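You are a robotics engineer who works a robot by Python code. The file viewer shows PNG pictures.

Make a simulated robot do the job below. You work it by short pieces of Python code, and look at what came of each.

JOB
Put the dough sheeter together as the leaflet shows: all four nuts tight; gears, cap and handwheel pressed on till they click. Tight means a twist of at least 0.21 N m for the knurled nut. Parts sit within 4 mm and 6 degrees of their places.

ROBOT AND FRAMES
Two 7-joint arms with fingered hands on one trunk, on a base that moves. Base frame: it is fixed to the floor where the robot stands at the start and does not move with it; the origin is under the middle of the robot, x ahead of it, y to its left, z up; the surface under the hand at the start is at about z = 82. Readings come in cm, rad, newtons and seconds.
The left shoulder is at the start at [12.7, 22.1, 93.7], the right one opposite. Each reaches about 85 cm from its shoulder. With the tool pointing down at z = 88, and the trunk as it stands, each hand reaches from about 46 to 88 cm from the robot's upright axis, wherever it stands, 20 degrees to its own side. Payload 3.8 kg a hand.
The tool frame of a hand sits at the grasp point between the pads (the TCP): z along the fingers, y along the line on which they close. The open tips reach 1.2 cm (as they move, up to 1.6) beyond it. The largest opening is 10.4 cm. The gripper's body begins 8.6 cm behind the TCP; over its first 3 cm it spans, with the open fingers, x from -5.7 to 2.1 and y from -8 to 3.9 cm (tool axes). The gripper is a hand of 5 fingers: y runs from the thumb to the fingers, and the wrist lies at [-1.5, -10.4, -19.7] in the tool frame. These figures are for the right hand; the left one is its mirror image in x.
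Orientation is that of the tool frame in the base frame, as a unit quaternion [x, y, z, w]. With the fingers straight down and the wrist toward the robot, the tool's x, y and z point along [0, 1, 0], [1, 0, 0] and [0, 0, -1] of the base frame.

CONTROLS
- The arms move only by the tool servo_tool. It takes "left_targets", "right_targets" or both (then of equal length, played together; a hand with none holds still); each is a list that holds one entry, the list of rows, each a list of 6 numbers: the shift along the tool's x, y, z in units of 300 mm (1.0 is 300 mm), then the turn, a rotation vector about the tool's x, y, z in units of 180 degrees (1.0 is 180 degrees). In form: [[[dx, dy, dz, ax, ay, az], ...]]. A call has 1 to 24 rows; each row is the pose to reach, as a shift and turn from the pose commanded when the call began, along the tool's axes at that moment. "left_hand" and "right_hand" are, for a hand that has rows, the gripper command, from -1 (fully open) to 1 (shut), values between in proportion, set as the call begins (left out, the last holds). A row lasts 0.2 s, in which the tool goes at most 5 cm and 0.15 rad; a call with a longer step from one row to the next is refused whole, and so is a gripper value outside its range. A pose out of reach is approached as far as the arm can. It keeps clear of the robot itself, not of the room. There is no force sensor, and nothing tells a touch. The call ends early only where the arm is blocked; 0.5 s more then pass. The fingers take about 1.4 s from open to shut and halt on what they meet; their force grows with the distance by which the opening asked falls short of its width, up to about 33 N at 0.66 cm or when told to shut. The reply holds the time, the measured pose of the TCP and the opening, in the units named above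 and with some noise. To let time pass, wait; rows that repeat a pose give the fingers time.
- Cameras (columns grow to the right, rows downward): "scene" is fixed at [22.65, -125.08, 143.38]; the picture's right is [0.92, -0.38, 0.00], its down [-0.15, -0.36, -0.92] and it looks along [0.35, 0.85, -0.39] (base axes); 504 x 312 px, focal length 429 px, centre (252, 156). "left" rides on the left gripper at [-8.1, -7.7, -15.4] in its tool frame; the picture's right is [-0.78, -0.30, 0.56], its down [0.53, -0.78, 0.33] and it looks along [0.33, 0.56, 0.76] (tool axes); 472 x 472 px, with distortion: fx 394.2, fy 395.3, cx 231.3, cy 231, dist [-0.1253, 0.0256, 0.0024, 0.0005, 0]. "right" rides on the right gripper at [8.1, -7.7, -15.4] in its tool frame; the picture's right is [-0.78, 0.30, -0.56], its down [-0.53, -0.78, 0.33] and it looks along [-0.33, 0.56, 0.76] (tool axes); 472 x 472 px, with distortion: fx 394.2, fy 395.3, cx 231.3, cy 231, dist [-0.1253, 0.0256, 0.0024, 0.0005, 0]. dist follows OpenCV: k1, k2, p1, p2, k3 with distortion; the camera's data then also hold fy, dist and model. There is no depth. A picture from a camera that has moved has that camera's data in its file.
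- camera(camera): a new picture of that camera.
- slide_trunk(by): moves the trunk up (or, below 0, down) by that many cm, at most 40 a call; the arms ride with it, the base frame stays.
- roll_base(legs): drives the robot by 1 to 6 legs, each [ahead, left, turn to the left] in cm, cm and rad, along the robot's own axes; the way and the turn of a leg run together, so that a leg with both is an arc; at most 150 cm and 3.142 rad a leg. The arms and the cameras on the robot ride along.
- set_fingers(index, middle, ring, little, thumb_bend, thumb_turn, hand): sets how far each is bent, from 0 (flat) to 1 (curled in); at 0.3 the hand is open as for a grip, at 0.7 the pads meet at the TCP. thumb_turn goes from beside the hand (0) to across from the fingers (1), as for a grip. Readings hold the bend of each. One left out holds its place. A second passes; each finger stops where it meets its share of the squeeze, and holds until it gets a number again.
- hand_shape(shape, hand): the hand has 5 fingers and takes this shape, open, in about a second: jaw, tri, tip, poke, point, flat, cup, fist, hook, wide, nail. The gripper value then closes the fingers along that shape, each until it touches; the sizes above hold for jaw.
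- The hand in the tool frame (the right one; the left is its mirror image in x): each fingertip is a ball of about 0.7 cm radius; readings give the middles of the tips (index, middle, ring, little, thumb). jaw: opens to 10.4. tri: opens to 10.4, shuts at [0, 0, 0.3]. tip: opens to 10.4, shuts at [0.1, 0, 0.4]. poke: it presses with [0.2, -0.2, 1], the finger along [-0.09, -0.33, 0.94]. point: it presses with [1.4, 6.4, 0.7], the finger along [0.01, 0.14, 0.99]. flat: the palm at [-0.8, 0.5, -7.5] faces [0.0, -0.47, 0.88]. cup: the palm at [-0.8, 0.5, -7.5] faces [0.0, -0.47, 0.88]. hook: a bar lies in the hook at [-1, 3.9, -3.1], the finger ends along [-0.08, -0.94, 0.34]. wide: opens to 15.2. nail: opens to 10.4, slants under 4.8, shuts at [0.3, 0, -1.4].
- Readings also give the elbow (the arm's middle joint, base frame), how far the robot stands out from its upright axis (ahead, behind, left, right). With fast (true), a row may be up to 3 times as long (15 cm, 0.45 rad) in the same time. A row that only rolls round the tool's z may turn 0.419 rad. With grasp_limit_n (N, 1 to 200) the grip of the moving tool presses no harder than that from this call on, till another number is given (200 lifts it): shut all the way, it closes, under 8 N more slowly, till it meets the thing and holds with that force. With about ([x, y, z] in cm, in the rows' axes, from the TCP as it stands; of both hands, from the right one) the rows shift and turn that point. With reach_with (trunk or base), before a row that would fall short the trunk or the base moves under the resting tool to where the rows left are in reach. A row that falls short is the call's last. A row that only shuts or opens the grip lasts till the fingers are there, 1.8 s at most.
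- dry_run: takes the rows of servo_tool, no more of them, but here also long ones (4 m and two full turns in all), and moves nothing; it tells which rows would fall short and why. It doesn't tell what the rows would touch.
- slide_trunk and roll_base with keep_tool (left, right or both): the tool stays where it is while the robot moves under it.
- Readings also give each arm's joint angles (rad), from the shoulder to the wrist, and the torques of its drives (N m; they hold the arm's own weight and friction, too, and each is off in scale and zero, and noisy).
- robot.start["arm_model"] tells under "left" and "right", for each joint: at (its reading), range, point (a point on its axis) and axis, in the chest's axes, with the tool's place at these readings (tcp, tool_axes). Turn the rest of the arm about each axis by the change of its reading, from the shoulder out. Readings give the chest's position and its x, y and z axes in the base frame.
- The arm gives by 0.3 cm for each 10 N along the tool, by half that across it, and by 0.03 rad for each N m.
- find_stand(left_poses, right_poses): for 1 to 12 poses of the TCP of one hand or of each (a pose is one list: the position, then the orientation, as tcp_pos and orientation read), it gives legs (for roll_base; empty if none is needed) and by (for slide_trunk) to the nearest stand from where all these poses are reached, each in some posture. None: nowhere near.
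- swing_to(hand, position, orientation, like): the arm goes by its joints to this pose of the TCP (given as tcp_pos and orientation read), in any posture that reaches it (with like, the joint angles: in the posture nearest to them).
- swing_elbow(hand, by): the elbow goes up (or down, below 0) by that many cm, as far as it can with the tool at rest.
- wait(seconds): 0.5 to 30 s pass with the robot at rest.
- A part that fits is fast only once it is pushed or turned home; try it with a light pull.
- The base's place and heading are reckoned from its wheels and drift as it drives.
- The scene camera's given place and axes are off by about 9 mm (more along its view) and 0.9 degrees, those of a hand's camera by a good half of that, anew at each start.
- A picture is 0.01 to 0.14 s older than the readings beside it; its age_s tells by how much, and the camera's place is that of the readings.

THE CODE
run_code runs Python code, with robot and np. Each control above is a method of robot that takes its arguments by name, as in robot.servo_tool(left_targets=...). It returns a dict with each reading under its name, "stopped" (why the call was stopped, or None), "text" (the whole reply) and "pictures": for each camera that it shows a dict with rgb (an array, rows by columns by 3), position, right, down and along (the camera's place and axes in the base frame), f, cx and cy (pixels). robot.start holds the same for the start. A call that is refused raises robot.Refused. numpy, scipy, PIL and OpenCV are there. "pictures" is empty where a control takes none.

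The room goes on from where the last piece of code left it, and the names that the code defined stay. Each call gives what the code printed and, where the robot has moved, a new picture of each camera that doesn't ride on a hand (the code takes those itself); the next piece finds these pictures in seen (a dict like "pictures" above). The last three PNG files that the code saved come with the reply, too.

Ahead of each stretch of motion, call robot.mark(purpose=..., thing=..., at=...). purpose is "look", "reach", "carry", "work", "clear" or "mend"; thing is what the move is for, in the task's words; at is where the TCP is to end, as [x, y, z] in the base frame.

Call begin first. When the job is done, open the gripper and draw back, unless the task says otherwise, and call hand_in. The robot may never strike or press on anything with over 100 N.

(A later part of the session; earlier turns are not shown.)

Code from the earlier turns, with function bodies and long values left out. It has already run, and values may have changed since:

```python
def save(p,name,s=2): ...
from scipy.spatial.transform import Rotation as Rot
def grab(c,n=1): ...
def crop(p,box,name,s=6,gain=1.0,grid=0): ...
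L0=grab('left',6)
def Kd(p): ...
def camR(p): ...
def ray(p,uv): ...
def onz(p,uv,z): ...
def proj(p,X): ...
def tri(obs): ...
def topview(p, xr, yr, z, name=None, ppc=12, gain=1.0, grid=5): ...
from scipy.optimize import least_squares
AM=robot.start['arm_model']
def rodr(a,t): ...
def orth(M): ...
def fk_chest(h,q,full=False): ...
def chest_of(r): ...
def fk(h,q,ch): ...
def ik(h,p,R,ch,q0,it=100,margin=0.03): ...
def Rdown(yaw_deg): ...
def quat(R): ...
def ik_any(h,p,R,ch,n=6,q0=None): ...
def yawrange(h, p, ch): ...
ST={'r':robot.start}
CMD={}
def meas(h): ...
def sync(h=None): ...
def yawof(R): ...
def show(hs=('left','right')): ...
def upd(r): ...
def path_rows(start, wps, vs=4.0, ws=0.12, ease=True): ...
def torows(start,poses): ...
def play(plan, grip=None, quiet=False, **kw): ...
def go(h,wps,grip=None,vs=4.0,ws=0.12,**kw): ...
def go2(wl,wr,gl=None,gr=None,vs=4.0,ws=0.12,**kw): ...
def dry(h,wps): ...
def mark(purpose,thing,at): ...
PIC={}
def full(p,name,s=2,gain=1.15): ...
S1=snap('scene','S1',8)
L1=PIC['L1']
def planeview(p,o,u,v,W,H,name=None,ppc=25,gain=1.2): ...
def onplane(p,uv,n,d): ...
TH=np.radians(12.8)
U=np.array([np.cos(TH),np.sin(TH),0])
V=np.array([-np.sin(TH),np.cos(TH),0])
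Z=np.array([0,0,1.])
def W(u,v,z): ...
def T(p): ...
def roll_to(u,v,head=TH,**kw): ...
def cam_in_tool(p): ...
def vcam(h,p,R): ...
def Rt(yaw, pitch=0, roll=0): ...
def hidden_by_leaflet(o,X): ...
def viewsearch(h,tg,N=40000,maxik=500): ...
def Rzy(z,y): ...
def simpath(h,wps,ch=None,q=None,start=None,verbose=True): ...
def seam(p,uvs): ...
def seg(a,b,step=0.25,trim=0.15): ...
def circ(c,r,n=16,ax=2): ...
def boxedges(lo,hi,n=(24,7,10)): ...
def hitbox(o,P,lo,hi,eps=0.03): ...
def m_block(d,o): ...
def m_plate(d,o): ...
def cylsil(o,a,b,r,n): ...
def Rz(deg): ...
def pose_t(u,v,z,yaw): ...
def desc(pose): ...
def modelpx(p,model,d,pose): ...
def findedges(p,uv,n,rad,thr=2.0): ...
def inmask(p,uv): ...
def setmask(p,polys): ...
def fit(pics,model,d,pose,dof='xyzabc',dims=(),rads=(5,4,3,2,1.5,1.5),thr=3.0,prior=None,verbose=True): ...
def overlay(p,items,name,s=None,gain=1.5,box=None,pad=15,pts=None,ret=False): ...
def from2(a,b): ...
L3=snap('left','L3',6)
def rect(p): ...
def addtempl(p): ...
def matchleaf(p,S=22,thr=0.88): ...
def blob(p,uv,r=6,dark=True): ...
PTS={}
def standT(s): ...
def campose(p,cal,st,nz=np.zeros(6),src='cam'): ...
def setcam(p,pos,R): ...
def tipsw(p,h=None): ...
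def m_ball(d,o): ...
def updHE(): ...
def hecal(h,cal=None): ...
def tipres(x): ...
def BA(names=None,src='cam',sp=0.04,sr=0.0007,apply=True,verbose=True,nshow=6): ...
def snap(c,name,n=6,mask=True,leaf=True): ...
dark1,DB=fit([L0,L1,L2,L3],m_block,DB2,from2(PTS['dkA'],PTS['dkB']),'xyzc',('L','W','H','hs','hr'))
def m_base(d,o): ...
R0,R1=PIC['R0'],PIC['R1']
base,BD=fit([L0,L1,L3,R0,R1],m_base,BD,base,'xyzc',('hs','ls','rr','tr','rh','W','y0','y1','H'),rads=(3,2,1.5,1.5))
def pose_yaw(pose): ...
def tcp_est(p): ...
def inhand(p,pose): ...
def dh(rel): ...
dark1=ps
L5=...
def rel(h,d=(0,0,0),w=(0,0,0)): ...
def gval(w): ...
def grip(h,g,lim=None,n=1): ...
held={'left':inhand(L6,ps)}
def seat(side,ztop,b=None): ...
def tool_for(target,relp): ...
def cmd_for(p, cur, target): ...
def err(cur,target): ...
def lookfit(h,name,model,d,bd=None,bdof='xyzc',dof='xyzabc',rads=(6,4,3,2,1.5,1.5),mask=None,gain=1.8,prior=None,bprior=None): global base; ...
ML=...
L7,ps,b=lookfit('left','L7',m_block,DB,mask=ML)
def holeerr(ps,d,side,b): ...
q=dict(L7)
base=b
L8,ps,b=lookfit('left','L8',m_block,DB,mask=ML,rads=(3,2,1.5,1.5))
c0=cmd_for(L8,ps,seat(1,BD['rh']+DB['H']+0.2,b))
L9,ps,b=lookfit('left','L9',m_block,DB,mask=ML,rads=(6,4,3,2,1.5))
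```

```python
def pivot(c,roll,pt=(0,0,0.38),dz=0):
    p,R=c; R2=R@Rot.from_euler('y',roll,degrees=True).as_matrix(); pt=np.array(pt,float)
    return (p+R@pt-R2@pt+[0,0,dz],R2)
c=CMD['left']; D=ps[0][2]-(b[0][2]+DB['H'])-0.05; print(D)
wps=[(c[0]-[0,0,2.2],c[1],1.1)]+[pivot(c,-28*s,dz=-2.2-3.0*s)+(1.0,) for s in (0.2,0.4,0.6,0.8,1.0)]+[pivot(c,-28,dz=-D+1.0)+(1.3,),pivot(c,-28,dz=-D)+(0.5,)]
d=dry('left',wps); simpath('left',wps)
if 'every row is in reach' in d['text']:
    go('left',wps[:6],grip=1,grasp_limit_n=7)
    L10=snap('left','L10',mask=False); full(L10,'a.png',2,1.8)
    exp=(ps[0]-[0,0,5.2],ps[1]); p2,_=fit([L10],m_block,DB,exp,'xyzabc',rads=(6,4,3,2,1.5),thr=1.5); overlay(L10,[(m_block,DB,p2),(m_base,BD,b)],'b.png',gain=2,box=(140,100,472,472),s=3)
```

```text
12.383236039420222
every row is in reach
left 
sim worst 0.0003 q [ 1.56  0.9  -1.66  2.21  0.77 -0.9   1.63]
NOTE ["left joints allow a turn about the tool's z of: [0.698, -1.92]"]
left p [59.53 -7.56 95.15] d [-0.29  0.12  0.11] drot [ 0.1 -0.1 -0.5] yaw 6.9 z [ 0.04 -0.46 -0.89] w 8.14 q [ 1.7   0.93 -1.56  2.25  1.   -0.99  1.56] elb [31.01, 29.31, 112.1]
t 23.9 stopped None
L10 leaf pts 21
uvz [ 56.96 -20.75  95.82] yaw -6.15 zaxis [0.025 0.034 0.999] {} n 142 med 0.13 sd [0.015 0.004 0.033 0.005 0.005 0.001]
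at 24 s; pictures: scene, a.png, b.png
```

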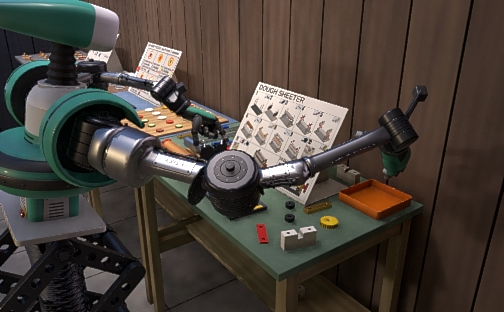

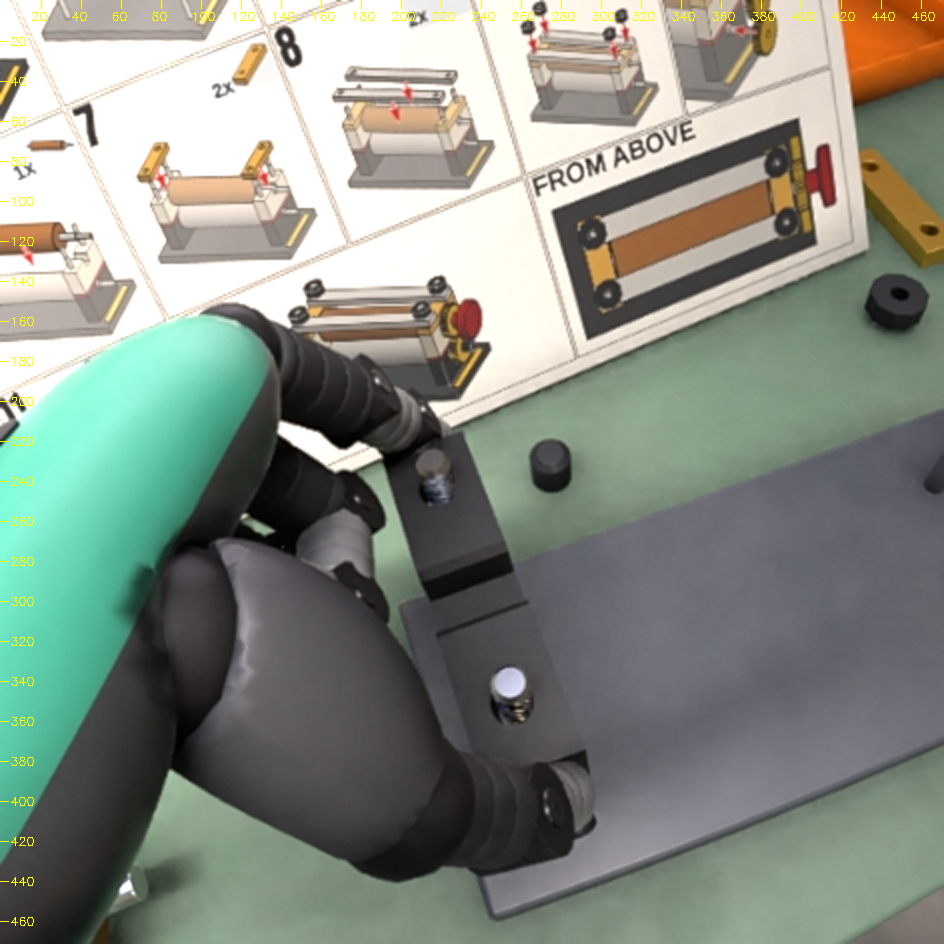

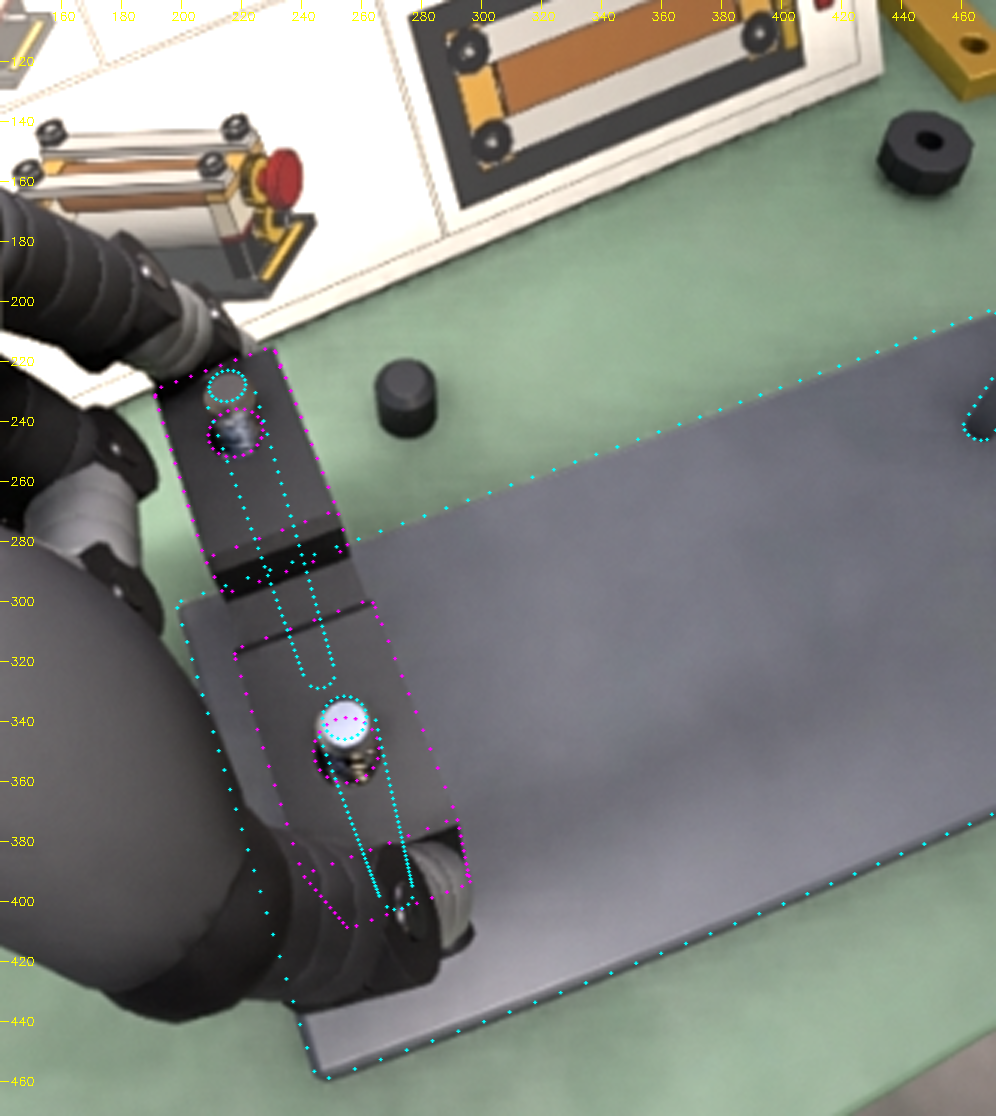

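```python
c=CMD['left']; D=p2[0][2]-(b[0][2]+DB['H'])-0.05; print(D)
go('left',[(c[0]-[0,0,D-0.8],c[1],1.4),(c[0]-[0,0,D],c[1],0.4)])
L11=snap('left','L11',mask=False); full(L11,'a.png',2,1.8)
exp=seat(1,DB['H'],b); p2,_=fit([L11],m_block,DB,exp,'xyzc',rads=(6,4,3,2,1.5),thr=1.5); overlay(L11,[(m_block,DB,p2),(m_base,BD,b)],'b.png',gain=2,box=(140,100,472,472),s=3)
```

```text
7.383490455380806
NOTE ["left joints allow a turn about the tool's z of: [0.698, -1.92]"]
left p [59.73 -7.78 87.83] d [-0.09 -0.1   0.18] drot [ 0.1 -0.1 -0.3] yaw 7.1 z [ 0.05 -0.46 -0.89] w 8.13 q [ 1.54  0.9  -1.65  2.21  0.76 -0.9   1.62] elb [31.0, 28.73, 108.83]
t 25.6 stopped None
L11 leaf pts 8
uvz [ 56.83 -20.82  88.48] yaw -5.16 zaxis [0. 0. 1.] {} n 132 med 0.18 sd [0.014 0.004 0.04  0.001]
at 26 s; pictures: scene, a.png, b.png
```

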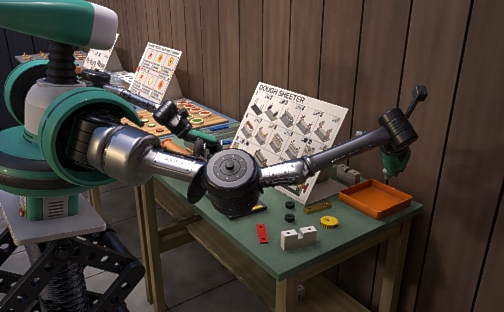

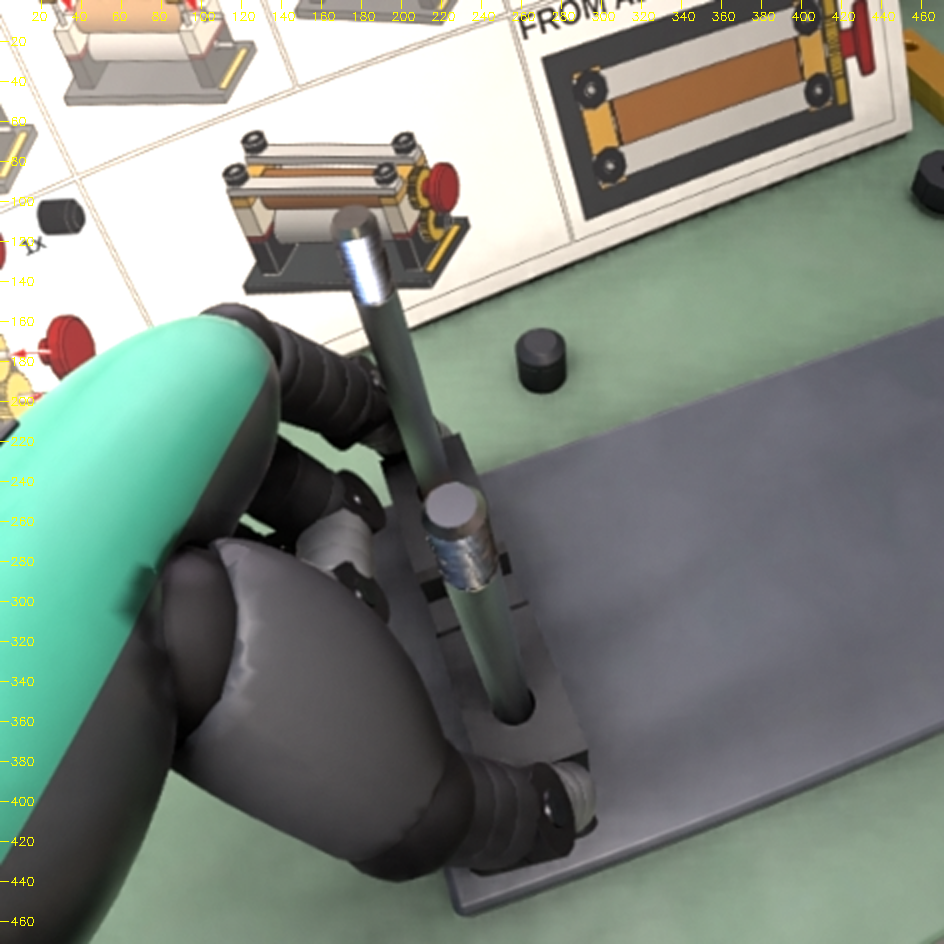

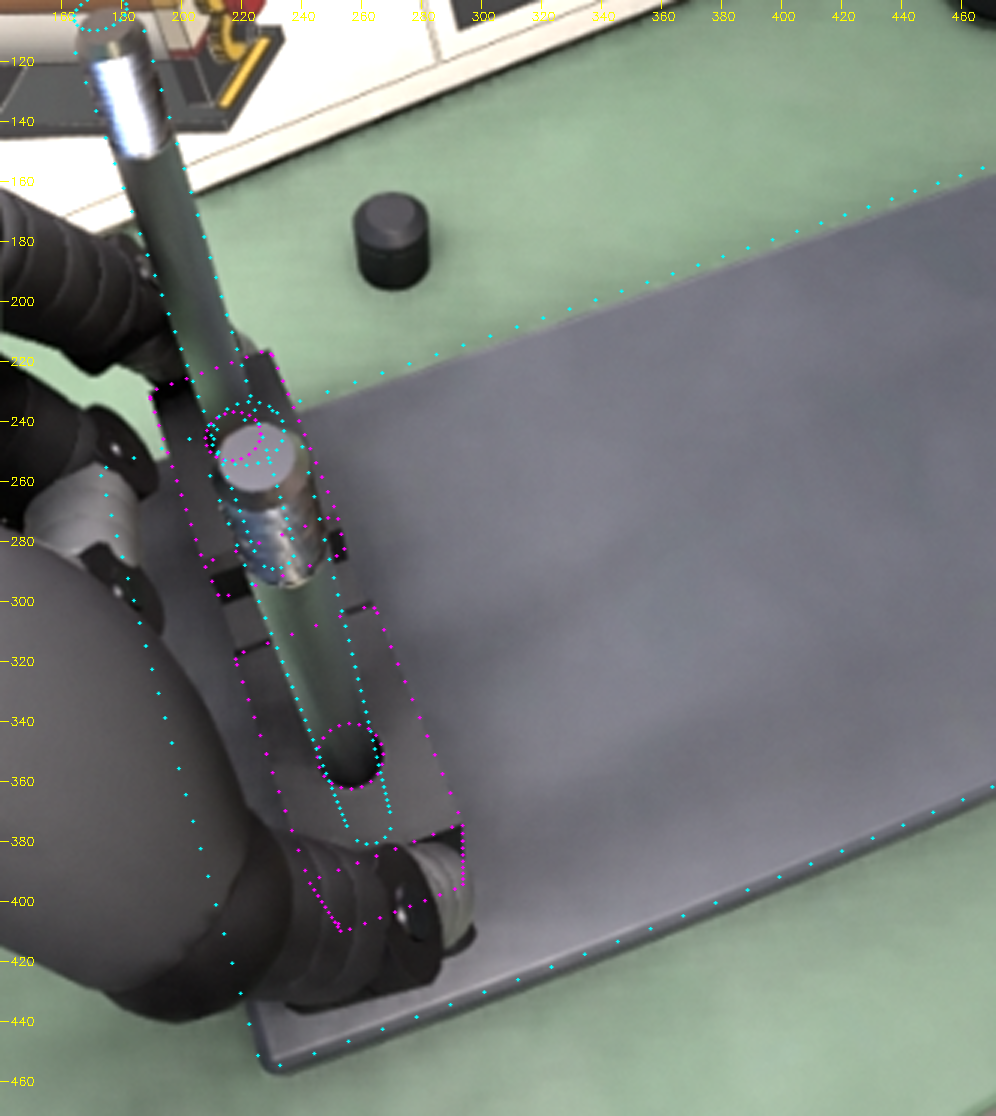

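```python
def ellc(p,uv,r):
    # centre of a bright/dark round tip by edge fit in the picture
    x=np.r_[uv,r,r,0.]
    for rad in (3,2,1.5):
        t=np.linspace(0,2*np.pi,24,endpoint=False); n=np.c_[np.cos(t),np.sin(t)]
        f=lambda x:x[:2]+n@np.array([[x[2],x[4]],[x[4],x[3]]])
        off,ok,g=findedges(p,f(x),n,rad); q=f(x)+off[:,None]*n
        x=least_squares(lambda x:((f(x)-q)*n).sum(1)[ok],x,loss='cauchy',f_scale=0.4).x
    return x[:2]
for n,d in {'L3':dict(tLA=((360,258),4),tLB=((388.3,336),4.6)),'L5':dict(tLA=((241.5,33),8.5),tLB=((255,160),10.5)),'L6':dict(tLB=((178,76),13)),
            'L10':dict(tLA=((215.5,229.5),6),tLB=((254.3,341),7.3)),'L11':dict(tLA=((176,110.5),9),tLB=((225.7,252),12))}.items():
    for k,(uv,r) in d.items():
        q=ellc(PIC[n],uv,r); PIC[n].setdefault('obs',{})[k]=q; print(n,k,uv,q.round(1))
BA(nshow=10)
print({k:T(PTS[k]).round(2).tolist() for k in ('tLA','tLB')},np.linalg.norm(PTS['tLA']-PTS['tLB']))
base,BD3=fit([PIC[n] for n in ('L0','L1','L3','R0','R1')],m_base,BD,base,'xyzc',('ls','rh'),rads=(4,3,2,1.5))
R3=PIC['R3']
dark2=from2(onz(R3,(55.5,306.5),87),onz(R3,(72,286),87)); dark2,_=fit([R3],m_block,DB,dark2,'xyc',thr=1.0)
light2=from2(onz(R3,(114.3,251.5),86.6),onz(R3,(139,230),86.6)); LB=dict(DB); LB['H']=4.4; light2,LB=fit([R3],m_block,LB,light2,'xyzc',('H',))
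overlay(R3,[(m_block,DB,dark2),(m_block,LB,light2)],'a.png',gain=2.2)
light1=from2(onz(R1,(241,310.5),86.6),onz(R1,(228,342),86.6)); light1,LB1=fit([R1,PIC['R2']],m_block,LB,light1,'xyzc',('H',))
overlay(R1,[(m_block,LB1,light1)],'b.png',gain=1.3)
```

```text
L3 tLA (360, 258) [360.  258.1]
L3 tLB (388.3, 336) [388.4 335.9]
L5 tLA (241.5, 33) [240.6  32.6]
L5 tLB (255, 160) [255.8 160.1]
L6 tLB (178, 76) [179.2  77.9]
L10 tLA (215.5, 229.5) [215.2 229.4]
L10 tLB (254.3, 341) [254.6 340.8]
L11 tLA (176, 110.5) [176.  111.2]
L11 tLB (225.7, 252) [225.1 252. ]
cam cost 253 n 653 tips [-0.2 -0.8 -0.5 -0.6 -0.3 -1.  -0.6 -0.9  0.4 -0.1 -0.1  0.1  0.1  0.5
  0.4  0.6]
left [-0.32  0.28  0.57] [ 0.35 -0.06  0.31] sd [0.05 0.06 0.06] [0.06 0.05 0.06]
right [ 0.1  -0.11  1.28] [-0.35  0.27 -0.09] sd [0.05 0.06 0.07] [0.06 0.07 0.08]
stands {0: [-0.048, -0.198, -0.003], 1: [0.0, 0.0, 0.0]}
  R3 26 med 0.08 max 0.6 [ 0.07  0.03 -0.  ] [ 0.02 -0.04 -0.06]
  L3 40 med 0.05 max 0.3 [ 0.06 -0.06 -0.05] [ 0.01  0.01 -0.01]
  L4 6 med 0.13 max 1.4 [-0.03  0.07  0.03] [ 0.01 -0.01  0.05]
  L5 7 med 0.06 max 0.5 [-0.05  0.09  0.02] [ 0.01 -0.   -0.02]
  L6 5 med 0.11 max 0.8 [-0.02 -0.04 -0.04] [0.01 0.04 0.07]
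  L7 29 med 0.03 max 0.6 [ 0.04  0.03 -0.  ] [ 0.01 -0.02  0.02]
  L8 24 med 0.05 max 0.7 [-0.03 -0.01  0.04] [-0.   -0.01  0.03]
  L9 24 med 0.04 max 0.7 [-0.08 -0.06 -0.01] [-0.01  0.05 -0.03]
  L10 23 med 0.04 max 0.9 [-0.04 -0.01 -0.  ] [-0.03 -0.02 -0.05]
  L11 10 med 0.08 max 0.5 [0.05 0.01 0.06] [ 0.01 -0.01  0.  ]
{'tLA': [59.82, -21.13, 96.65], 'tLB': [54.21, -20.54, 96.67]} 5.648583778802479
uvz [ 55.95 -30.33  83.5 ] yaw -6.09 zaxis [0. 0. 1.] {'ls': 19.049, 'rh': 13.337} n 918 med 0.15 sd [0.005 0.003 0.018 0.    0.007 0.021]
uvz [ 94.65 -27.68  87.  ] yaw 93.68 zaxis [0. 0. 1.] {} n 187 med 0.18 sd [0.012 0.022 0.004]
uvz [ 93.53 -43.64  86.37] yaw 84.50 zaxis [0. 0. 1.] {'H': 4.076} n 185 med 0.15 sd [0.051 0.137 0.122 0.003 0.044]
uvz [ 56.18 -61.08  86.15] yaw -18.02 zaxis [0. 0. 1.] {'H': 4.043} n 274 med 0.19 sd [0.019 0.031 0.061 0.003 0.045]
at 26 s; pictures: a.png, b.png
```

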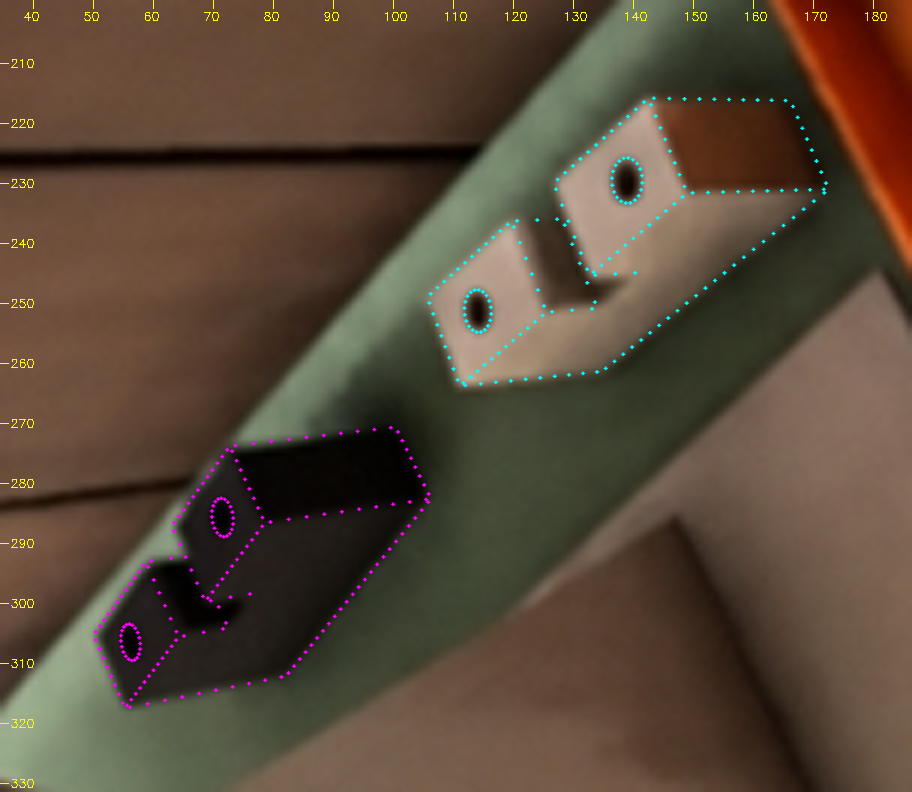

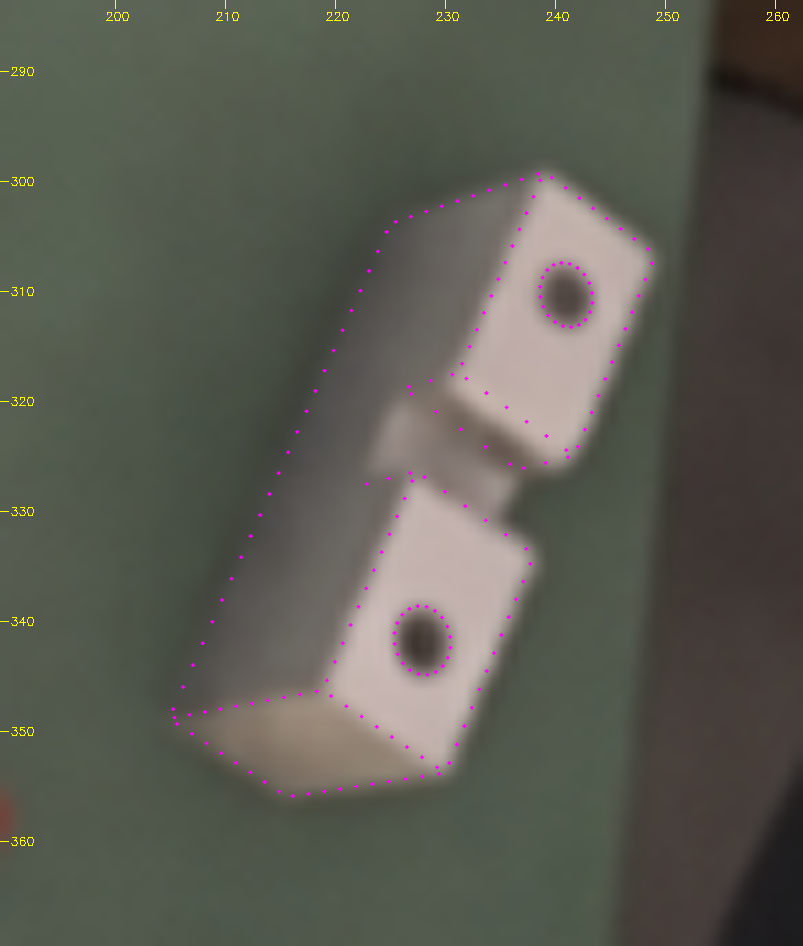

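```python
print('wall',[T(onz(R3,uv,0)).round(1) for uv in [(406,155.5),(455,120)]])
def seamline(p,l):
    v=T(ray(p,l)); o=T(p['position']); return o,np.mean(v[:,1]/v[:,0])
for (pa,la),(pb,lb) in [((R3,[(0,227),(113,225)]),(PIC['R2'],[(183,0),(138,80)])),((R3,[(0,118),(178,153)]),(PIC['R2'],[(385,4),(200,170)])),((R3,[(0,287),(65,279)]),(PIC['L2'],[(265,0),(318,88)]))]:
    o1,s1=seamline(pa,la); o2,s2=seamline(pb,lb); u=(o2[1]-o1[1]+s1*o1[0]-s2*o2[0])/(s1-s2); print('seam u',u.round(1))
print('back edge',T(onz(R3,(100,252),82.1)).round(1),T(onz(R3,(30,326),82.1)).round(1),'wedge',T(onz(R3,(147,286.5),82.4)).round(1),T(onz(R3,(180.5,245),82.4)).round(1))
print('leaflet',[T(tri(o)[0]).round(1) for o in ([(L0,(314.5,183.5)),(L1,(349,222)),(L3,(249,274))],[(L0,(153.5,26)),(L1,(226.5,99.5)),(L3,(69,80))],[(R0,(217,179)),(R1,(164.5,221)),(PIC['R2'],(77,317))],[(R1,(273,55)),(PIC['R2'],(217.5,144.5))])])
print('tray',[T(onz(R3,uv,84.8)).round(1) for uv in [(160,189),(241,103),(217,296)]])
def sdbox(P,lo,hi):
    q=np.maximum(np.array(lo)-P,P-np.array(hi)); return np.linalg.norm(np.maximum(q,0),axis=1)+np.minimum(q.max(1),0)
WALL=101.0
def envd(P,skip=()):
    P=T(P); d={}
    d['wall']=WALL-P[:,0]; d['table']=sdbox(P,(44.5,-68,76),(99.5,31,82.1))
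    a=np.array([0.48,0,0.877]); n=np.array([0.877,0,-0.48]); Q=P-[70.9,0,82.3]; Lq=np.c_[Q@a,P[:,1],Q@n]
    d['leaflet']=sdbox(Lq,(0,-47.2,0),(30.3,-5.5,0.6))
    nb=np.array([0.958,0,0.287]); q=np.c_[(P-[89.2,0,82.3])@nb,-Q@n,-38.8-P[:,1],P[:,1]+13.5]; d['wedge']=np.linalg.norm(np.maximum(q,0),axis=1)+np.minimum(q.max(1),0)
    d['tray']=sdbox(P,(80.5,-65.5,82),(97.5,-49,85)); d['light2']=sdbox(P,(92,-48,82),(95,-39.3,86.3))
    d['sheeter']=sdbox(P,(50,-43,82),(62,-18,97.2)); d['rollers']=sdbox(P,(52,-7,82),(68,19,88)); d['small']=sdbox(P,(72,-4,82),(97,8,85))
    return {k:v for k,v in d.items() if k not in skip}
def handsph(h,w=4.5):
    S=[]; y=w/2+0.7
    for x in (0.5,-1.1,-2.7,-4.2):
        for s in np.linspace(0,1,5): S.append((x*(0.6+0.4*s)-1.5*(0.4-0.4*s),-5.5+7.9*s,-12.3+4.3*s,1.7))
        k=1 if x>-4 else 0
        S+=[(x,2.9+0.2*y,-6,0.95),(x,2.9+0.45*y,-3.7-(1-k),0.9),(x,1.5+0.78*y,-1.6-(1-k)*1.6,0.85),(x,y,0.35-(1-k)*2,0.75)]
    S+=[(0.2,-3.3,-9,1.9),(0.2,-2.8-0.3*y,-6,1.4),(0,-1.5-0.65*y,-3,1.0),(0,-y,0.3,0.8),(8.1,-7.7,-15.4,1.9),(5.5,-7.6,-15.3,0.9),(3,-7.5,-15.2,0.9)]
    S=np.array(S); 
    if h=='left': S[:,0]*=-1
    return S
def armsph(h,q,ch,w=4.5):
    p,R,pts,ax=fk_chest(h,q,True); f=lambda X:ch[0]+np.array(X)@ch[1].T; S=handsph(h,w)
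    P=[p+S[:,:3]@R.T]; r=[S[:,3]]; nm=['hand']*(len(S)-3)+['cam']*3
    sh,el,wr=pts[1],pts[3],pts[5]; d7=(pts[6]-wr)/np.linalg.norm(pts[6]-wr)
    for X,rr,n in [(np.linspace(sh,el,6),4.3,'upper'),([el-ax[3]*2,el+ax[3]*2],4.5,'elbow'),(np.linspace(el,wr,14),np.linspace(3.2,1.8,14),'fore'),([wr-ax[5]*1.7,wr+ax[5]*1.7],2.9,'wrist'),([wr+d7*3,wr+d7*6],3.0,'j7')]:
        P.append(np.array(X)); r.append(np.ones(len(X))*rr); nm+=[n]*len(X)
    return f(np.vstack(P)),np.concatenate(r),nm
def clear(h,q,ch,w=4.5,skip=(),all_=False):
    P,r,nm=armsph(h,q,ch,w); out=sorted([(round(float((v-r).min()),1),k,nm[int((v-r).argmin())]) for k,v in envd(P,skip).items()])
    return out if all_ else out[0]
def chest_at(u,v,head,ht):
    x=8.85-0.455*ht; z=95.35+1.14*ht; pt=0.428-0.0167*ht; Rh=Rz(head+np.degrees(TH))
    return W(u,v,z)+Rh@[x,0,0],Rh@Rot.from_euler('y',pt).as_matrix()
def side_grasp(h,blk,el,yw,along=1.8,down=1.3):
    s=1 if h=='right' else -1
    x=blk[1][:,0]; x=x*np.sign(x@V)*s; y=np.cross(x,Z)*s   # x: way in, y: toward the wall
    Rr=Rz(s*yw); x2=Rr@x; y2=Rr@y; z=x2*np.cos(np.radians(el))-Z*np.sin(np.radians(el))
    return blk[0]-x*along-Z*down,np.c_[np.cross(y2,z),y2,z]
for h,vs,q0 in (('right',(-30,-36,-42),ST['r']['right_joint angles']),('left',(-16,-10,-4),[1.34,1.07,-0.74,0.92,1.28,-1.31,2.12])):
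    res=[]
    for u in (20,23):
      for v in vs:
        for hd in ((0,15) if h=='right' else (0,-15)):
          for ht in (0,8):
            ch=chest_at(u,v,hd,ht)
            for el in (35,42,50):
              for yw in (0,7,14):
                p,R=side_grasp(h,dark2,el,yw); q,e=ik(h,p,R,ch,q0,it=60,margin=0.05)
                if e<2e-3: res.append((clear(h,q,ch,skip=('table',),all_=True)[:3],(u,v,hd,ht,el,yw),q.round(2)))
    res.sort(key=lambda x:-x[0][0][0]-0.3*x[0][1][0]); print(h,len(res))
    for x in res[:6]: print(x)
```

```text
wall [array([101. , -70.1,   0. ]), array([100.2, -86. ,   0. ])]
seam u 101.0
seam u 101.0
seam u 101.1
back edge [ 98.4 -33.3  82.1] [99.5 -6.1 82.1] wedge [ 88.7 -39.5  82.4] [ 89.8 -47.9  82.4]
leaflet [array([71.1, -5.8, 82.2]), array([ 85.8,  -5.8, 108.5]), array([ 70.7, -47.8,  82.4]), array([ 85.8, -47.9, 108.4])]
tray [array([ 96. , -51. ,  84.8]), array([ 95.9, -65.5,  84.8]), array([ 81.1, -50.9,  84.8])]
right 207
([(0.7, 'leaflet', 'wrist'), (0.7, 'wall', 'hand'), (1.0, 'light2', 'hand')], (20, -42, 15, 0, 42, 0), array([ 1.65,  0.65, -0.94,  1.48, -2.01,  0.94, -1.95]))
([(0.7, 'leaflet', 'wrist'), (0.7, 'wall', 'hand'), (1.0, 'light2', 'hand')], (23, -36, 15, 0, 42, 0), array([ 1.54,  0.86, -0.86,  1.69, -1.94,  0.95, -1.95]))
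([(0.7, 'leaflet', 'wrist'), (0.7, 'wall', 'hand'), (1.0, 'light2', 'hand')], (23, -42, 15, 0, 42, 0), array([ 1.61,  0.7 , -0.94,  1.62, -2.06,  0.96, -1.85]))
([(0.7, 'leaflet', 'wrist'), (0.7, 'wall', 'hand'), (1.0, 'light2', 'hand')], (23, -42, 15, 8, 42, 0), array([ 1.39,  0.64, -1.03,  1.44, -2.08,  0.74, -1.95]))
([(0.6, 'leaflet', 'fore'), (0.7, 'wall', 'hand'), (1.0, 'light2', 'hand')], (20, -30, 15, 0, 42, 0), array([ 1.52,  0.93, -0.79,  1.58, -1.77,  0.94, -2.17]))
([(0.6, 'leaflet', 'wrist'), (0.7, 'wall', 'hand'), (1.0, 'light2', 'hand')], (20, -36, 15, 0, 42, 0), array([ 1.58,  0.79, -0.87,  1.55, -1.9 ,  0.94, -2.05]))
left 209
([(0.3, 'wall', 'hand'), (0.7, 'leaflet', 'fore'), (1.4, 'wedge', 'j7')], (23, -4, 0, 8, 35, 14), array([ 1.58, -0.18, -1.07,  0.54,  1.55, -0.61,  0.5 ]))
([(0.3, 'leaflet', 'fore'), (0.3, 'wall', 'hand'), (0.8, 'rollers', 'elbow')], (20, -4, -15, 8, 42, 14), array([ 1.52,  0.28, -1.04,  0.94,  1.25, -0.71,  0.84]))
([(0.2, 'rollers', 'elbow'), (0.3, 'wall', 'hand'), (1.0, 'leaflet', 'fore')], (23, -10, 0, 8, 35, 14), array([ 1.5 ,  0.05, -1.06,  0.84,  1.49, -0.66,  0.59]))
([(-0.2, 'rollers', 'elbow'), (0.3, 'wall', 'hand'), (1.4, 'wedge', 'j7')], (20, -4, -15, 8, 35, 14), array([ 1.48,  0.3 , -1.03,  0.95,  1.38, -0.62,  0.77]))
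([(-0.3, 'leaflet', 'fore'), (0.3, 'wall', 'hand'), (0.9, 'rollers', 'elbow')], (20, -16, 0, 8, 35, 14), array([ 1.51,  0.07, -0.93,  0.7 ,  1.59, -0.76,  0.35]))
([(-0.3, 'rollers', 'elbow'), (0.3, 'wall', 'hand'), (1.1, 'wedge', 'wrist')], (23, -4, -15, 8, 42, 14), array([ 1.48,  0.36, -1.07,  1.15,  1.14, -0.72,  1.02]))
at 26 s; pictures: none, as the robot has not moved
```

```python
def envd(P,skip=()):
    P=T(P); d={}
    d['wall']=WALL-P[:,0]; d['table']=sdbox(P,(44.5,-68,76),(99.5,31,82.1))
    a=np.array([0.495,0,0.869]); n=np.array([0.869,0,-0.495]); Q=P-[70.9,0,82.3]; Lq=np.c_[Q@a,P[:,1],Q@n]
    d['leaflet']=sdbox(Lq,(0,-47.9,0),(30.2,-5.8,0.6))
    nb=np.array([0.958,0,0.287]); q=np.c_[(P-[88.9,0,82.3])@nb,-Q@n,-39.5-P[:,1],P[:,1]+14]; d['wedge']=np.linalg.norm(np.maximum(q,0),axis=1)+np.minimum(q.max(1),0)
    d['tray']=sdbox(P,(80.5,-66,82),(96.5,-50.5,85)); d['light2']=sdbox(P,(92,-48,82),(95,-39.3,86.3))
    d['sheeter']=sdbox(P,(50,-43,82),(62,-18,97.2)); d['rollers']=sdbox(P,(52,-7,82),(68,19,88)); d['small']=sdbox(P,(72,-4,82),(97,8,85))
    return {k:v for k,v in d.items() if k not in skip}
def side_grasp(h,blk,el,yw,along=1.8,down=1.3,tw=0):
    s=1 if h=='right' else -1
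    x=blk[1][:,0]; x=x*np.sign(x@V)*s; y=np.cross(x,Z)*s
    Rr=Rz(s*yw); x2=Rr@x; y2=Rr@y; z=x2*np.cos(np.radians(el))-Z*np.sin(np.radians(el))
    return blk[0]-x*along-Z*down,Rot.from_rotvec(x*np.radians(tw)).as_matrix()@np.c_[np.cross(y2,z),y2,z]
q0=[1.6,0.7,-0.94,1.5,-2.0,0.9,-1.9]; res=[]
for (u,v,hd,ht) in [(20,-42,15,4),(22,-42,15,8),(22,-38,15,8),(22,-42,25,10),(20,-42,25,8),(22,-38,25,12),(22,-40,30,16)]:
    ch=chest_at(u,v,hd,ht)
    for el in (36,40,44):
        for yw in (-3,0,4):
            for al in (1.8,2.4):
                p,R=side_grasp('right',dark2,el,yw,al,1.3); q,e=ik('right',p,R,ch,q0,it=60,margin=0.05)
                if e<2e-3: res.append((clear('right',q,ch,w=4.0,all_=True)[:4],(u,v,hd,ht,el,yw,al),q.round(2)))
res.sort(key=lambda x:-x[0][0][0]-0.4*x[0][1][0]-0.3*x[0][2][0])
for x in res[:8]: print(x)
pg,Rg=side_grasp('right',dark2,40,0,2.2,1.3); x=dark2[1][:,0]*np.sign(dark2[1][:,0]@V); blk=(dark2[0],np.c_[x,np.cross(Z,x),Z])
relp=(Rg.T@(blk[0]-pg),Rg.T@blk[1])
def jm(h,q):
    r=np.array(AM[h]['range']); return float(np.min(np.minimum(q-r[:,0],r[:,1]-q)))
for (u,v,hd,ht) in [(11,-22,0,16),(11,-15,0,16),(5,-22,0,16),(5,-15,0,16),(8,-18,0,16),(5,-18,0,8),(11,-22,-15,16),(8,-18,-15,16),(0,-25,0,16)]:
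    ch=chest_at(u,v,hd,ht); out=[]
    for z in (BD['rh']+DB['H']+3,DB['H']):
        p,R=tool_for(seat(-1,z),relp); q,e=ik('right',p,R,ch,q0,it=150,margin=0.05); out.append((round(e,3),q.round(2).tolist()))
    print((u,v,hd,ht),out)
```

```text
([(0.6, 'leaflet', 'wrist'), (0.6, 'table', 'hand'), (0.7, 'light2', 'hand'), (0.8, 'wall', 'hand')], (20, -42, 15, 4, 40, 0, 1.8), array([ 1.52,  0.63, -0.99,  1.4 , -1.99,  0.79, -2.01]))
([(0.6, 'leaflet', 'wrist'), (0.6, 'table', 'hand'), (0.7, 'light2', 'hand'), (0.8, 'wall', 'hand')], (20, -42, 15, 4, 40, 0, 2.4), array([ 1.52,  0.64, -0.98,  1.4 , -1.98,  0.79, -2.02]))
([(0.6, 'leaflet', 'wrist'), (0.6, 'table', 'hand'), (0.7, 'light2', 'hand'), (0.8, 'wall', 'hand')], (22, -42, 15, 8, 40, 0, 1.8), array([ 1.4 ,  0.63, -1.04,  1.39, -2.02,  0.69, -2.  ]))
([(0.6, 'leaflet', 'wrist'), (0.6, 'table', 'hand'), (0.7, 'light2', 'hand'), (0.8, 'wall', 'hand')], (22, -42, 15, 8, 40, 0, 2.4), array([ 1.39,  0.65, -1.03,  1.39, -2.01,  0.69, -2.01]))
([(0.6, 'leaflet', 'wrist'), (0.6, 'table', 'hand'), (0.7, 'light2', 'hand'), (0.8, 'wall', 'hand')], (22, -38, 15, 8, 40, 0, 2.4), array([ 1.36,  0.74, -1.  ,  1.45, -1.92,  0.69, -2.09]))
([(0.6, 'leaflet', 'wrist'), (0.6, 'table', 'hand'), (0.7, 'light2', 'hand'), (0.8, 'wall', 'hand')], (22, -42, 25, 10, 40, 0, 1.8), array([ 1.24,  0.91, -0.99,  1.52, -2.03,  0.61, -1.91]))
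([(0.6, 'leaflet', 'wrist'), (0.6, 'table', 'hand'), (0.7, 'light2', 'hand'), (0.8, 'wall', 'hand')], (22, -42, 25, 10, 40, 0, 2.4), array([ 1.23,  0.93, -0.99,  1.53, -2.02,  0.61, -1.93]))
([(0.6, 'leaflet', 'wrist'), (0.6, 'table', 'hand'), (0.7, 'light2', 'hand'), (0.8, 'wall', 'hand')], (20, -42, 25, 8, 40, 0, 1.8), array([ 1.31,  0.9 , -0.96,  1.49, -1.97,  0.66, -1.98]))
(11, -22, 0, 16) [(np.float64(0.0), [2.46, 0.54, -2.07, 2.44, -1.76, 1.95, 0.52]), (np.float64(0.0), [2.02, 0.36, -2.32, 2.31, -2.12, 1.9, 0.82])]
(11, -15, 0, 16) [(np.float64(0.098), [2.68, 0.67, -2.33, 2.46, -1.8, 1.81, 0.38]), (np.float64(0.0), [1.98, 0.72, -2.38, 2.42, -2.43, 1.94, 0.63])]
(5, -22, 0, 16) [(np.float64(0.0), [2.34, 0.57, -2.06, 2.25, -1.93, 1.95, 0.34]), (np.float64(0.0), [1.92, 0.47, -2.22, 2.14, -2.27, 1.9, 0.58])]
(5, -15, 0, 16) [(np.float64(0.0), [2.35, 0.87, -2.1, 2.37, -2.13, 1.94, 0.17]), (np.float64(0.0), [1.71, 0.85, -2.04, 2.24, -2.62, 1.96, 0.3])]
(8, -18, 0, 16) [(np.float64(0.0), [2.48, 0.7, -2.17, 2.42, -1.93, 1.91, 0.36]), (np.float64(0.0), [1.9, 0.64, -2.25, 2.29, -2.39, 1.95, 0.57])]
(5, -18, 0, 8) [(np.float64(0.0), [2.83, 0.76, -2.05, 2.35, -1.74, 1.96, 0.13]), (np.float64(0.0), [2.37, 0.69, -2.2, 2.43, -2.12, 1.95, 0.48])]
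(11, -22, -15, 16) [(np.float64(0.0), [2.27, 0.33, -1.89, 2.24, -1.92, 1.95, 0.35]), (np.float64(0.0), [1.91, 0.18, -2.16, 2.13, -2.25, 1.91, 0.59])]
(8, -18, -15, 16) [(np.float64(0.0), [2.19, 0.48, -1.89, 2.21, -2.09, 1.94, 0.19]), (np.float64(0.0), [1.76, 0.4, -2.06, 2.1, -2.5, 1.92, 0.35])]
(0, -25, 0, 16) [(np.float64(0.0), [2.25, 0.46, -2.01, 2.03, -1.98, 1.92, 0.25]), (np.float64(0.0), [1.75, 0.44, -2.02, 1.92, -2.39, 1.95, 0.37])]
at 26 s; pictures: none, as the robot has not moved
```

```python
print(ST['r']['stands out'],'leg',T(onz(R1,(83,380),0)).round(1),T(onz(R1,(120,382),0)).round(1),T(onz(R0,(97,378),0)).round(1), T(onplane(S1,(276,300),U,46)).round(1),T(onplane(S1,(286.3,300),U,46)).round(1))
def swivels(h,p,R,ch,q,n=8,step=0.12):
    out=[q]
    for sg in (1,-1):
        qq=q.copy(); prev=None
        for i in range(n):
            pp,RR,pts,axs=fk_chest(h,qq,True); J=np.vstack([np.cross(axs,pp-pts).T/20,axs.T]); nv=np.linalg.svd(J)[2][-1]
            nv=nv*(np.sign(nv@prev) if prev is not None else sg*np.sign(nv[2])); prev=nv
            qq,e=ik(h,p,R,ch,qq+step*nv,it=30,margin=0.0)
            if e>2e-3: break
            out=out+[qq] if sg>0 else [qq]+out
    return out
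def elbow(h,q,ch): return T(ch[0]+ch[1]@fk_chest(h,q,True)[2][3])
for st in [(20,-37,20,4),(21,-36,20,8),(19,-39,25,4)]:
    ch=chest_at(*st)
    for el,yw,tw in [(40,0,0),(40,3,0),(38,2,4)]:
        p,R=side_grasp('right',dark2,el,yw,2.3,1.2,tw); q,e=ik('right',p,R,ch,q0,it=100); print(st,el,yw,tw,'e %.3f'%e)
        for qq in swivels('right',p,R,ch,q,6,0.2)[::3]: print('   ',elbow('right',qq,ch).round(0),clear('right',qq,ch,4.0,all_=True)[:5])
```

```text
[69.6, 36.5, 49.2, 64.5] leg [ 50.2 -61.6   0. ] [ 51.9 -74.1   0. ] [ 50.5 -61.4   0. ] [ 46.  -64.1  72.2] [ 46.  -67.8  74.9]
(20, -37, 20, 4) 40 0 0 e 0.000
    [ 62. -70. 100.] [(0.6, 'leaflet', 'wrist'), (0.7, 'table', 'hand'), (0.8, 'light2', 'hand'), (0.8, 'wall', 'hand'), (1.7, 'wedge', 'j7')]
    [ 62. -70.  96.] [(0.6, 'leaflet', 'wrist'), (0.7, 'table', 'hand'), (0.8, 'light2', 'hand'), (0.8, 'wall', 'hand'), (1.7, 'wedge', 'j7')]
    [ 62. -69.  91.] [(0.5, 'leaflet', 'wrist'), (0.7, 'table', 'hand'), (0.8, 'light2', 'hand'), (0.8, 'wall', 'hand'), (1.7, 'wedge', 'j7')]
    [ 61. -65.  85.] [(-3.2, 'table', 'elbow'), (0.5, 'leaflet', 'wrist'), (0.8, 'light2', 'hand'), (0.8, 'wall', 'hand'), (1.7, 'wedge', 'j7')]
    [ 60. -59.  80.] [(-7.3, 'table', 'elbow'), (0.0, 'leaflet', 'fore'), (0.8, 'light2', 'hand'), (0.8, 'wall', 'hand'), (1.7, 'wedge', 'j7')]
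(20, -37, 20, 4) 40 3 0 e 0.000
    [ 62. -70. 100.] [(0.5, 'wall', 'hand'), (0.7, 'table', 'hand'), (1.0, 'light2', 'hand'), (1.2, 'leaflet', 'wrist'), (2.3, 'wedge', 'j7')]
    [ 62. -70.  96.] [(0.5, 'wall', 'hand'), (0.7, 'table', 'hand'), (1.0, 'light2', 'hand'), (1.3, 'leaflet', 'wrist'), (2.3, 'wedge', 'j7')]
    [ 62. -68.  91.] [(0.5, 'wall', 'hand'), (0.7, 'table', 'hand'), (1.0, 'light2', 'hand'), (1.2, 'leaflet', 'wrist'), (2.3, 'wedge', 'j7')]
    [ 61. -65.  85.] [(-3.0, 'table', 'elbow'), (0.5, 'wall', 'hand'), (1.0, 'light2', 'hand'), (1.2, 'leaflet', 'wrist'), (2.3, 'wedge', 'j7')]
    [ 60. -59.  80.] [(-6.9, 'table', 'elbow'), (0.5, 'wall', 'hand'), (0.7, 'leaflet', 'fore'), (1.0, 'light2', 'hand'), (2.3, 'wedge', 'j7')]
(20, -37, 20, 4) 38 2 4 e 0.000
    [ 63. -70. 100.] [(0.4, 'table', 'hand'), (0.6, 'light2', 'hand'), (0.6, 'wall', 'hand'), (1.6, 'leaflet', 'wrist'), (2.7, 'wedge', 'j7')]
    [ 62. -69.  95.] [(0.4, 'table', 'hand'), (0.6, 'light2', 'hand'), (0.6, 'wall', 'hand'), (1.6, 'leaflet', 'wrist'), (2.7, 'wedge', 'j7')]
    [ 62. -68.  90.] [(0.4, 'table', 'hand'), (0.6, 'light2', 'hand'), (0.6, 'wall', 'hand'), (1.6, 'leaflet', 'wrist'), (2.7, 'wedge', 'j7')]
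    [ 62. -65.  85.] [(-3.0, 'table', 'elbow'), (0.6, 'light2', 'hand'), (0.6, 'wall', 'hand'), (1.6, 'leaflet', 'wrist'), (2.7, 'wedge', 'j7')]
    [ 61. -58.  81.] [(-6.7, 'table', 'elbow'), (0.6, 'light2', 'hand'), (0.6, 'wall', 'hand'), (0.8, 'leaflet', 'fore'), (2.7, 'wedge', 'j7')]
(21, -36, 20, 8) 40 0 0 e 0.000
    [ 62. -69. 104.] [(0.4, 'leaflet', 'fore'), (0.7, 'table', 'hand'), (0.8, 'light2', 'hand'), (0.8, 'wall', 'hand'), (1.7, 'wedge', 'j7')]
    [ 62. -69.  99.] [(0.5, 'leaflet', 'wrist'), (0.7, 'table', 'hand'), (0.8, 'light2', 'hand'), (0.8, 'wall', 'hand'), (1.7, 'wedge', 'j7')]
    [ 61. -68.  94.] [(0.5, 'leaflet', 'wrist'), (0.7, 'table', 'hand'), (0.8, 'light2', 'hand'), (0.8, 'wall', 'hand'), (1.7, 'wedge', 'j7')]
    [ 60. -65.  89.] [(0.4, 'leaflet', 'fore'), (0.5, 'table', 'elbow'), (0.8, 'light2', 'hand'), (0.8, 'wall', 'hand'), (1.7, 'wedge', 'j7')]
    [ 58. -59.  84.] [(-3.7, 'table', 'elbow'), (-0.3, 'leaflet', 'fore'), (0.8, 'light2', 'hand'), (0.8, 'wall', 'hand'), (1.7, 'wedge', 'j7')]
(21, -36, 20, 8) 40 3 0 e 0.000
    [ 62. -69. 103.] [(0.5, 'wall', 'hand'), (0.7, 'table', 'hand'), (1.0, 'leaflet', 'fore'), (1.0, 'light2', 'hand'), (2.3, 'wedge', 'j7')]
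    [ 62. -69.  99.] [(0.5, 'wall', 'hand'), (0.7, 'table', 'hand'), (1.0, 'light2', 'hand'), (1.2, 'leaflet', 'fore'), (2.3, 'wedge', 'j7')]
    [ 61. -68.  94.] [(0.5, 'wall', 'hand'), (0.7, 'table', 'hand'), (1.0, 'light2', 'hand'), (1.2, 'leaflet', 'wrist'), (2.3, 'wedge', 'j7')]
    [ 60. -65.  89.] [(0.5, 'wall', 'hand'), (0.6, 'table', 'elbow'), (1.0, 'light2', 'hand'), (1.1, 'leaflet', 'fore'), (2.3, 'wedge', 'j7')]
    [ 59. -59.  84.] [(-3.4, 'table', 'elbow'), (0.2, 'leaflet', 'fore'), (0.5, 'wall', 'hand'), (1.0, 'light2', 'hand'), (2.3, 'wedge', 'j7')]
(21, -36, 20, 8) 38 2 4 e 0.000
    [ 62. -69. 103.] [(0.4, 'table', 'hand'), (0.6, 'light2', 'hand'), (0.6, 'wall', 'hand'), (1.4, 'leaflet', 'fore'), (2.7, 'wedge', 'j7')]
    [ 62. -69.  99.] [(0.4, 'table', 'hand'), (0.6, 'light2', 'hand'), (0.6, 'wall', 'hand'), (1.6, 'leaflet', 'fore'), (2.7, 'wedge', 'j7')]
    [ 61. -68.  94.] [(0.4, 'table', 'hand'), (0.6, 'light2', 'hand'), (0.6, 'wall', 'hand'), (1.6, 'leaflet', 'fore'), (2.7, 'wedge', 'j7')]
    [ 60. -65.  89.] [(0.4, 'table', 'hand'), (0.6, 'light2', 'hand'), (0.6, 'wall', 'hand'), (1.5, 'leaflet', 'fore'), (2.7, 'wedge', 'j7')]
    [ 59. -59.  84.] [(-3.2, 'table', 'elbow'), (0.5, 'leaflet', 'fore'), (0.6, 'light2', 'hand'), (0.6, 'wall', 'hand'), (2.7, 'wedge', 'j7')]
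(19, -39, 25, 4) 40 0 0 e 0.000
    [ 63. -70. 100.] [(0.6, 'leaflet', 'wrist'), (0.7, 'table', 'hand'), (0.8, 'light2', 'hand'), (0.8, 'wall', 'hand'), (1.7, 'wedge', 'j7')]
    [ 63. -70.  96.] [(0.6, 'leaflet', 'wrist'), (0.7, 'table', 'hand'), (0.8, 'light2', 'hand'), (0.8, 'wall', 'hand'), (1.7, 'wedge', 'j7')]
    [ 62. -69.  91.] [(0.5, 'leaflet', 'wrist'), (0.7, 'table', 'hand'), (0.8, 'light2', 'hand'), (0.8, 'wall', 'hand'), (1.7, 'wedge', 'j7')]
    [ 62. -66.  86.] [(-2.5, 'table', 'elbow'), (0.5, 'leaflet', 'wrist'), (0.8, 'light2', 'hand'), (0.8, 'wall', 'hand'), (1.7, 'wedge', 'j7')]
    [ 61. -60.  80.] [(-7.1, 'table', 'elbow'), (0.3, 'leaflet', 'fore'), (0.8, 'light2', 'hand'), (0.8, 'wall', 'hand'), (1.7, 'wedge', 'j7')]
(19, -39, 25, 4) 40 3 0 e 0.000
    [ 63. -70. 100.] [(0.5, 'wall', 'hand'), (0.7, 'table', 'hand'), (1.0, 'light2', 'hand'), (1.3, 'leaflet', 'wrist'), (2.3, 'wedge', 'j7')]
    [ 63. -70.  96.] [(0.5, 'wall', 'hand'), (0.7, 'table', 'hand'), (1.0, 'light2', 'hand'), (1.3, 'leaflet', 'wrist'), (2.3, 'wedge', 'j7')]
    [ 62. -69.  91.] [(0.5, 'wall', 'hand'), (0.7, 'table', 'hand'), (1.0, 'light2', 'hand'), (1.2, 'leaflet', 'wrist'), (2.3, 'wedge', 'j7')]
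    [ 62. -66.  86.] [(-2.5, 'table', 'elbow'), (0.5, 'wall', 'hand'), (1.0, 'light2', 'hand'), (1.2, 'leaflet', 'wrist'), (2.3, 'wedge', 'j7')]
    [ 61. -60.  81.] [(-6.8, 'table', 'elbow'), (0.5, 'wall', 'hand'), (0.9, 'leaflet', 'fore'), (1.0, 'light2', 'hand'), (2.3, 'wedge', 'j7')]
(19, -39, 25, 4) 38 2 4 e 0.000
    [ 63. -70. 100.] [(0.4, 'table', 'hand'), (0.6, 'light2', 'hand'), (0.6, 'wall', 'hand'), (1.6, 'leaflet', 'wrist'), (2.7, 'wedge', 'j7')]
    [ 63. -70.  96.] [(0.4, 'table', 'hand'), (0.6, 'light2', 'hand'), (0.6, 'wall', 'hand'), (1.6, 'leaflet', 'wrist'), (2.7, 'wedge', 'j7')]
    [ 63. -69.  91.] [(0.4, 'table', 'hand'), (0.6, 'light2', 'hand'), (0.6, 'wall', 'hand'), (1.6, 'leaflet', 'wrist'), (2.7, 'wedge', 'j7')]
    [ 62. -66.  86.] [(-2.5, 'table', 'elbow'), (0.6, 'light2', 'hand'), (0.6, 'wall', 'hand'), (1.6, 'leaflet', 'wrist'), (2.7, 'wedge', 'j7')]
    [ 61. -59.  81.] [(-6.6, 'table', 'elbow'), (0.6, 'light2', 'hand'), (0.6, 'wall', 'hand'), (1.2, 'leaflet', 'fore'), (2.7, 'wedge', 'j7')]
at 26 s; pictures: none, as the robot has not moved
```

```python
for n in ['L0','L1','L2','L3','L5','L6','R0','R1','R2']:
    p=PIC[n]; x,y,hd=p['rd']['robot x, y, heading']; out=[]
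    for uv in ([(470,470),(470,420),(400,470),(330,470)] if p['cam']=='left' else [(1,470),(1,420),(70,470),(140,470)]):
        X=onz(p,uv,5)[:2]-[x,y]; out.append((round(float(np.hypot(*X))),round(float(np.degrees(np.arctan2(X[1],X[0])-hd)))))
    print(n,out)
crop(PIC['L1'],(300,330,472,472),'a.png',5,2.5); crop(PIC['L6'],(250,400,472,472),'b.png',5,1.6)
```

```text
L0 [(31, 42), (37, 23), (47, 52), (67, 58)]
L1 [(31, 47), (37, 25), (50, 56), (73, 61)]
L2 [(32, 46), (37, 25), (51, 55), (73, 60)]
L3 [(27, 26), (35, 11), (41, 44), (58, 54)]
L5 [(25, 20), (33, 9), (34, 42), (48, 54)]
L6 [(25, 20), (33, 9), (34, 41), (47, 54)]
R0 [(48, -47), (52, -35), (64, -53), (83, -57)]
R1 [(49, -51), (53, -37), (67, -56), (89, -60)]
R2 [(50, -50), (54, -36), (68, -56), (89, -60)]
at 26 s; pictures: a.png, b.png
```

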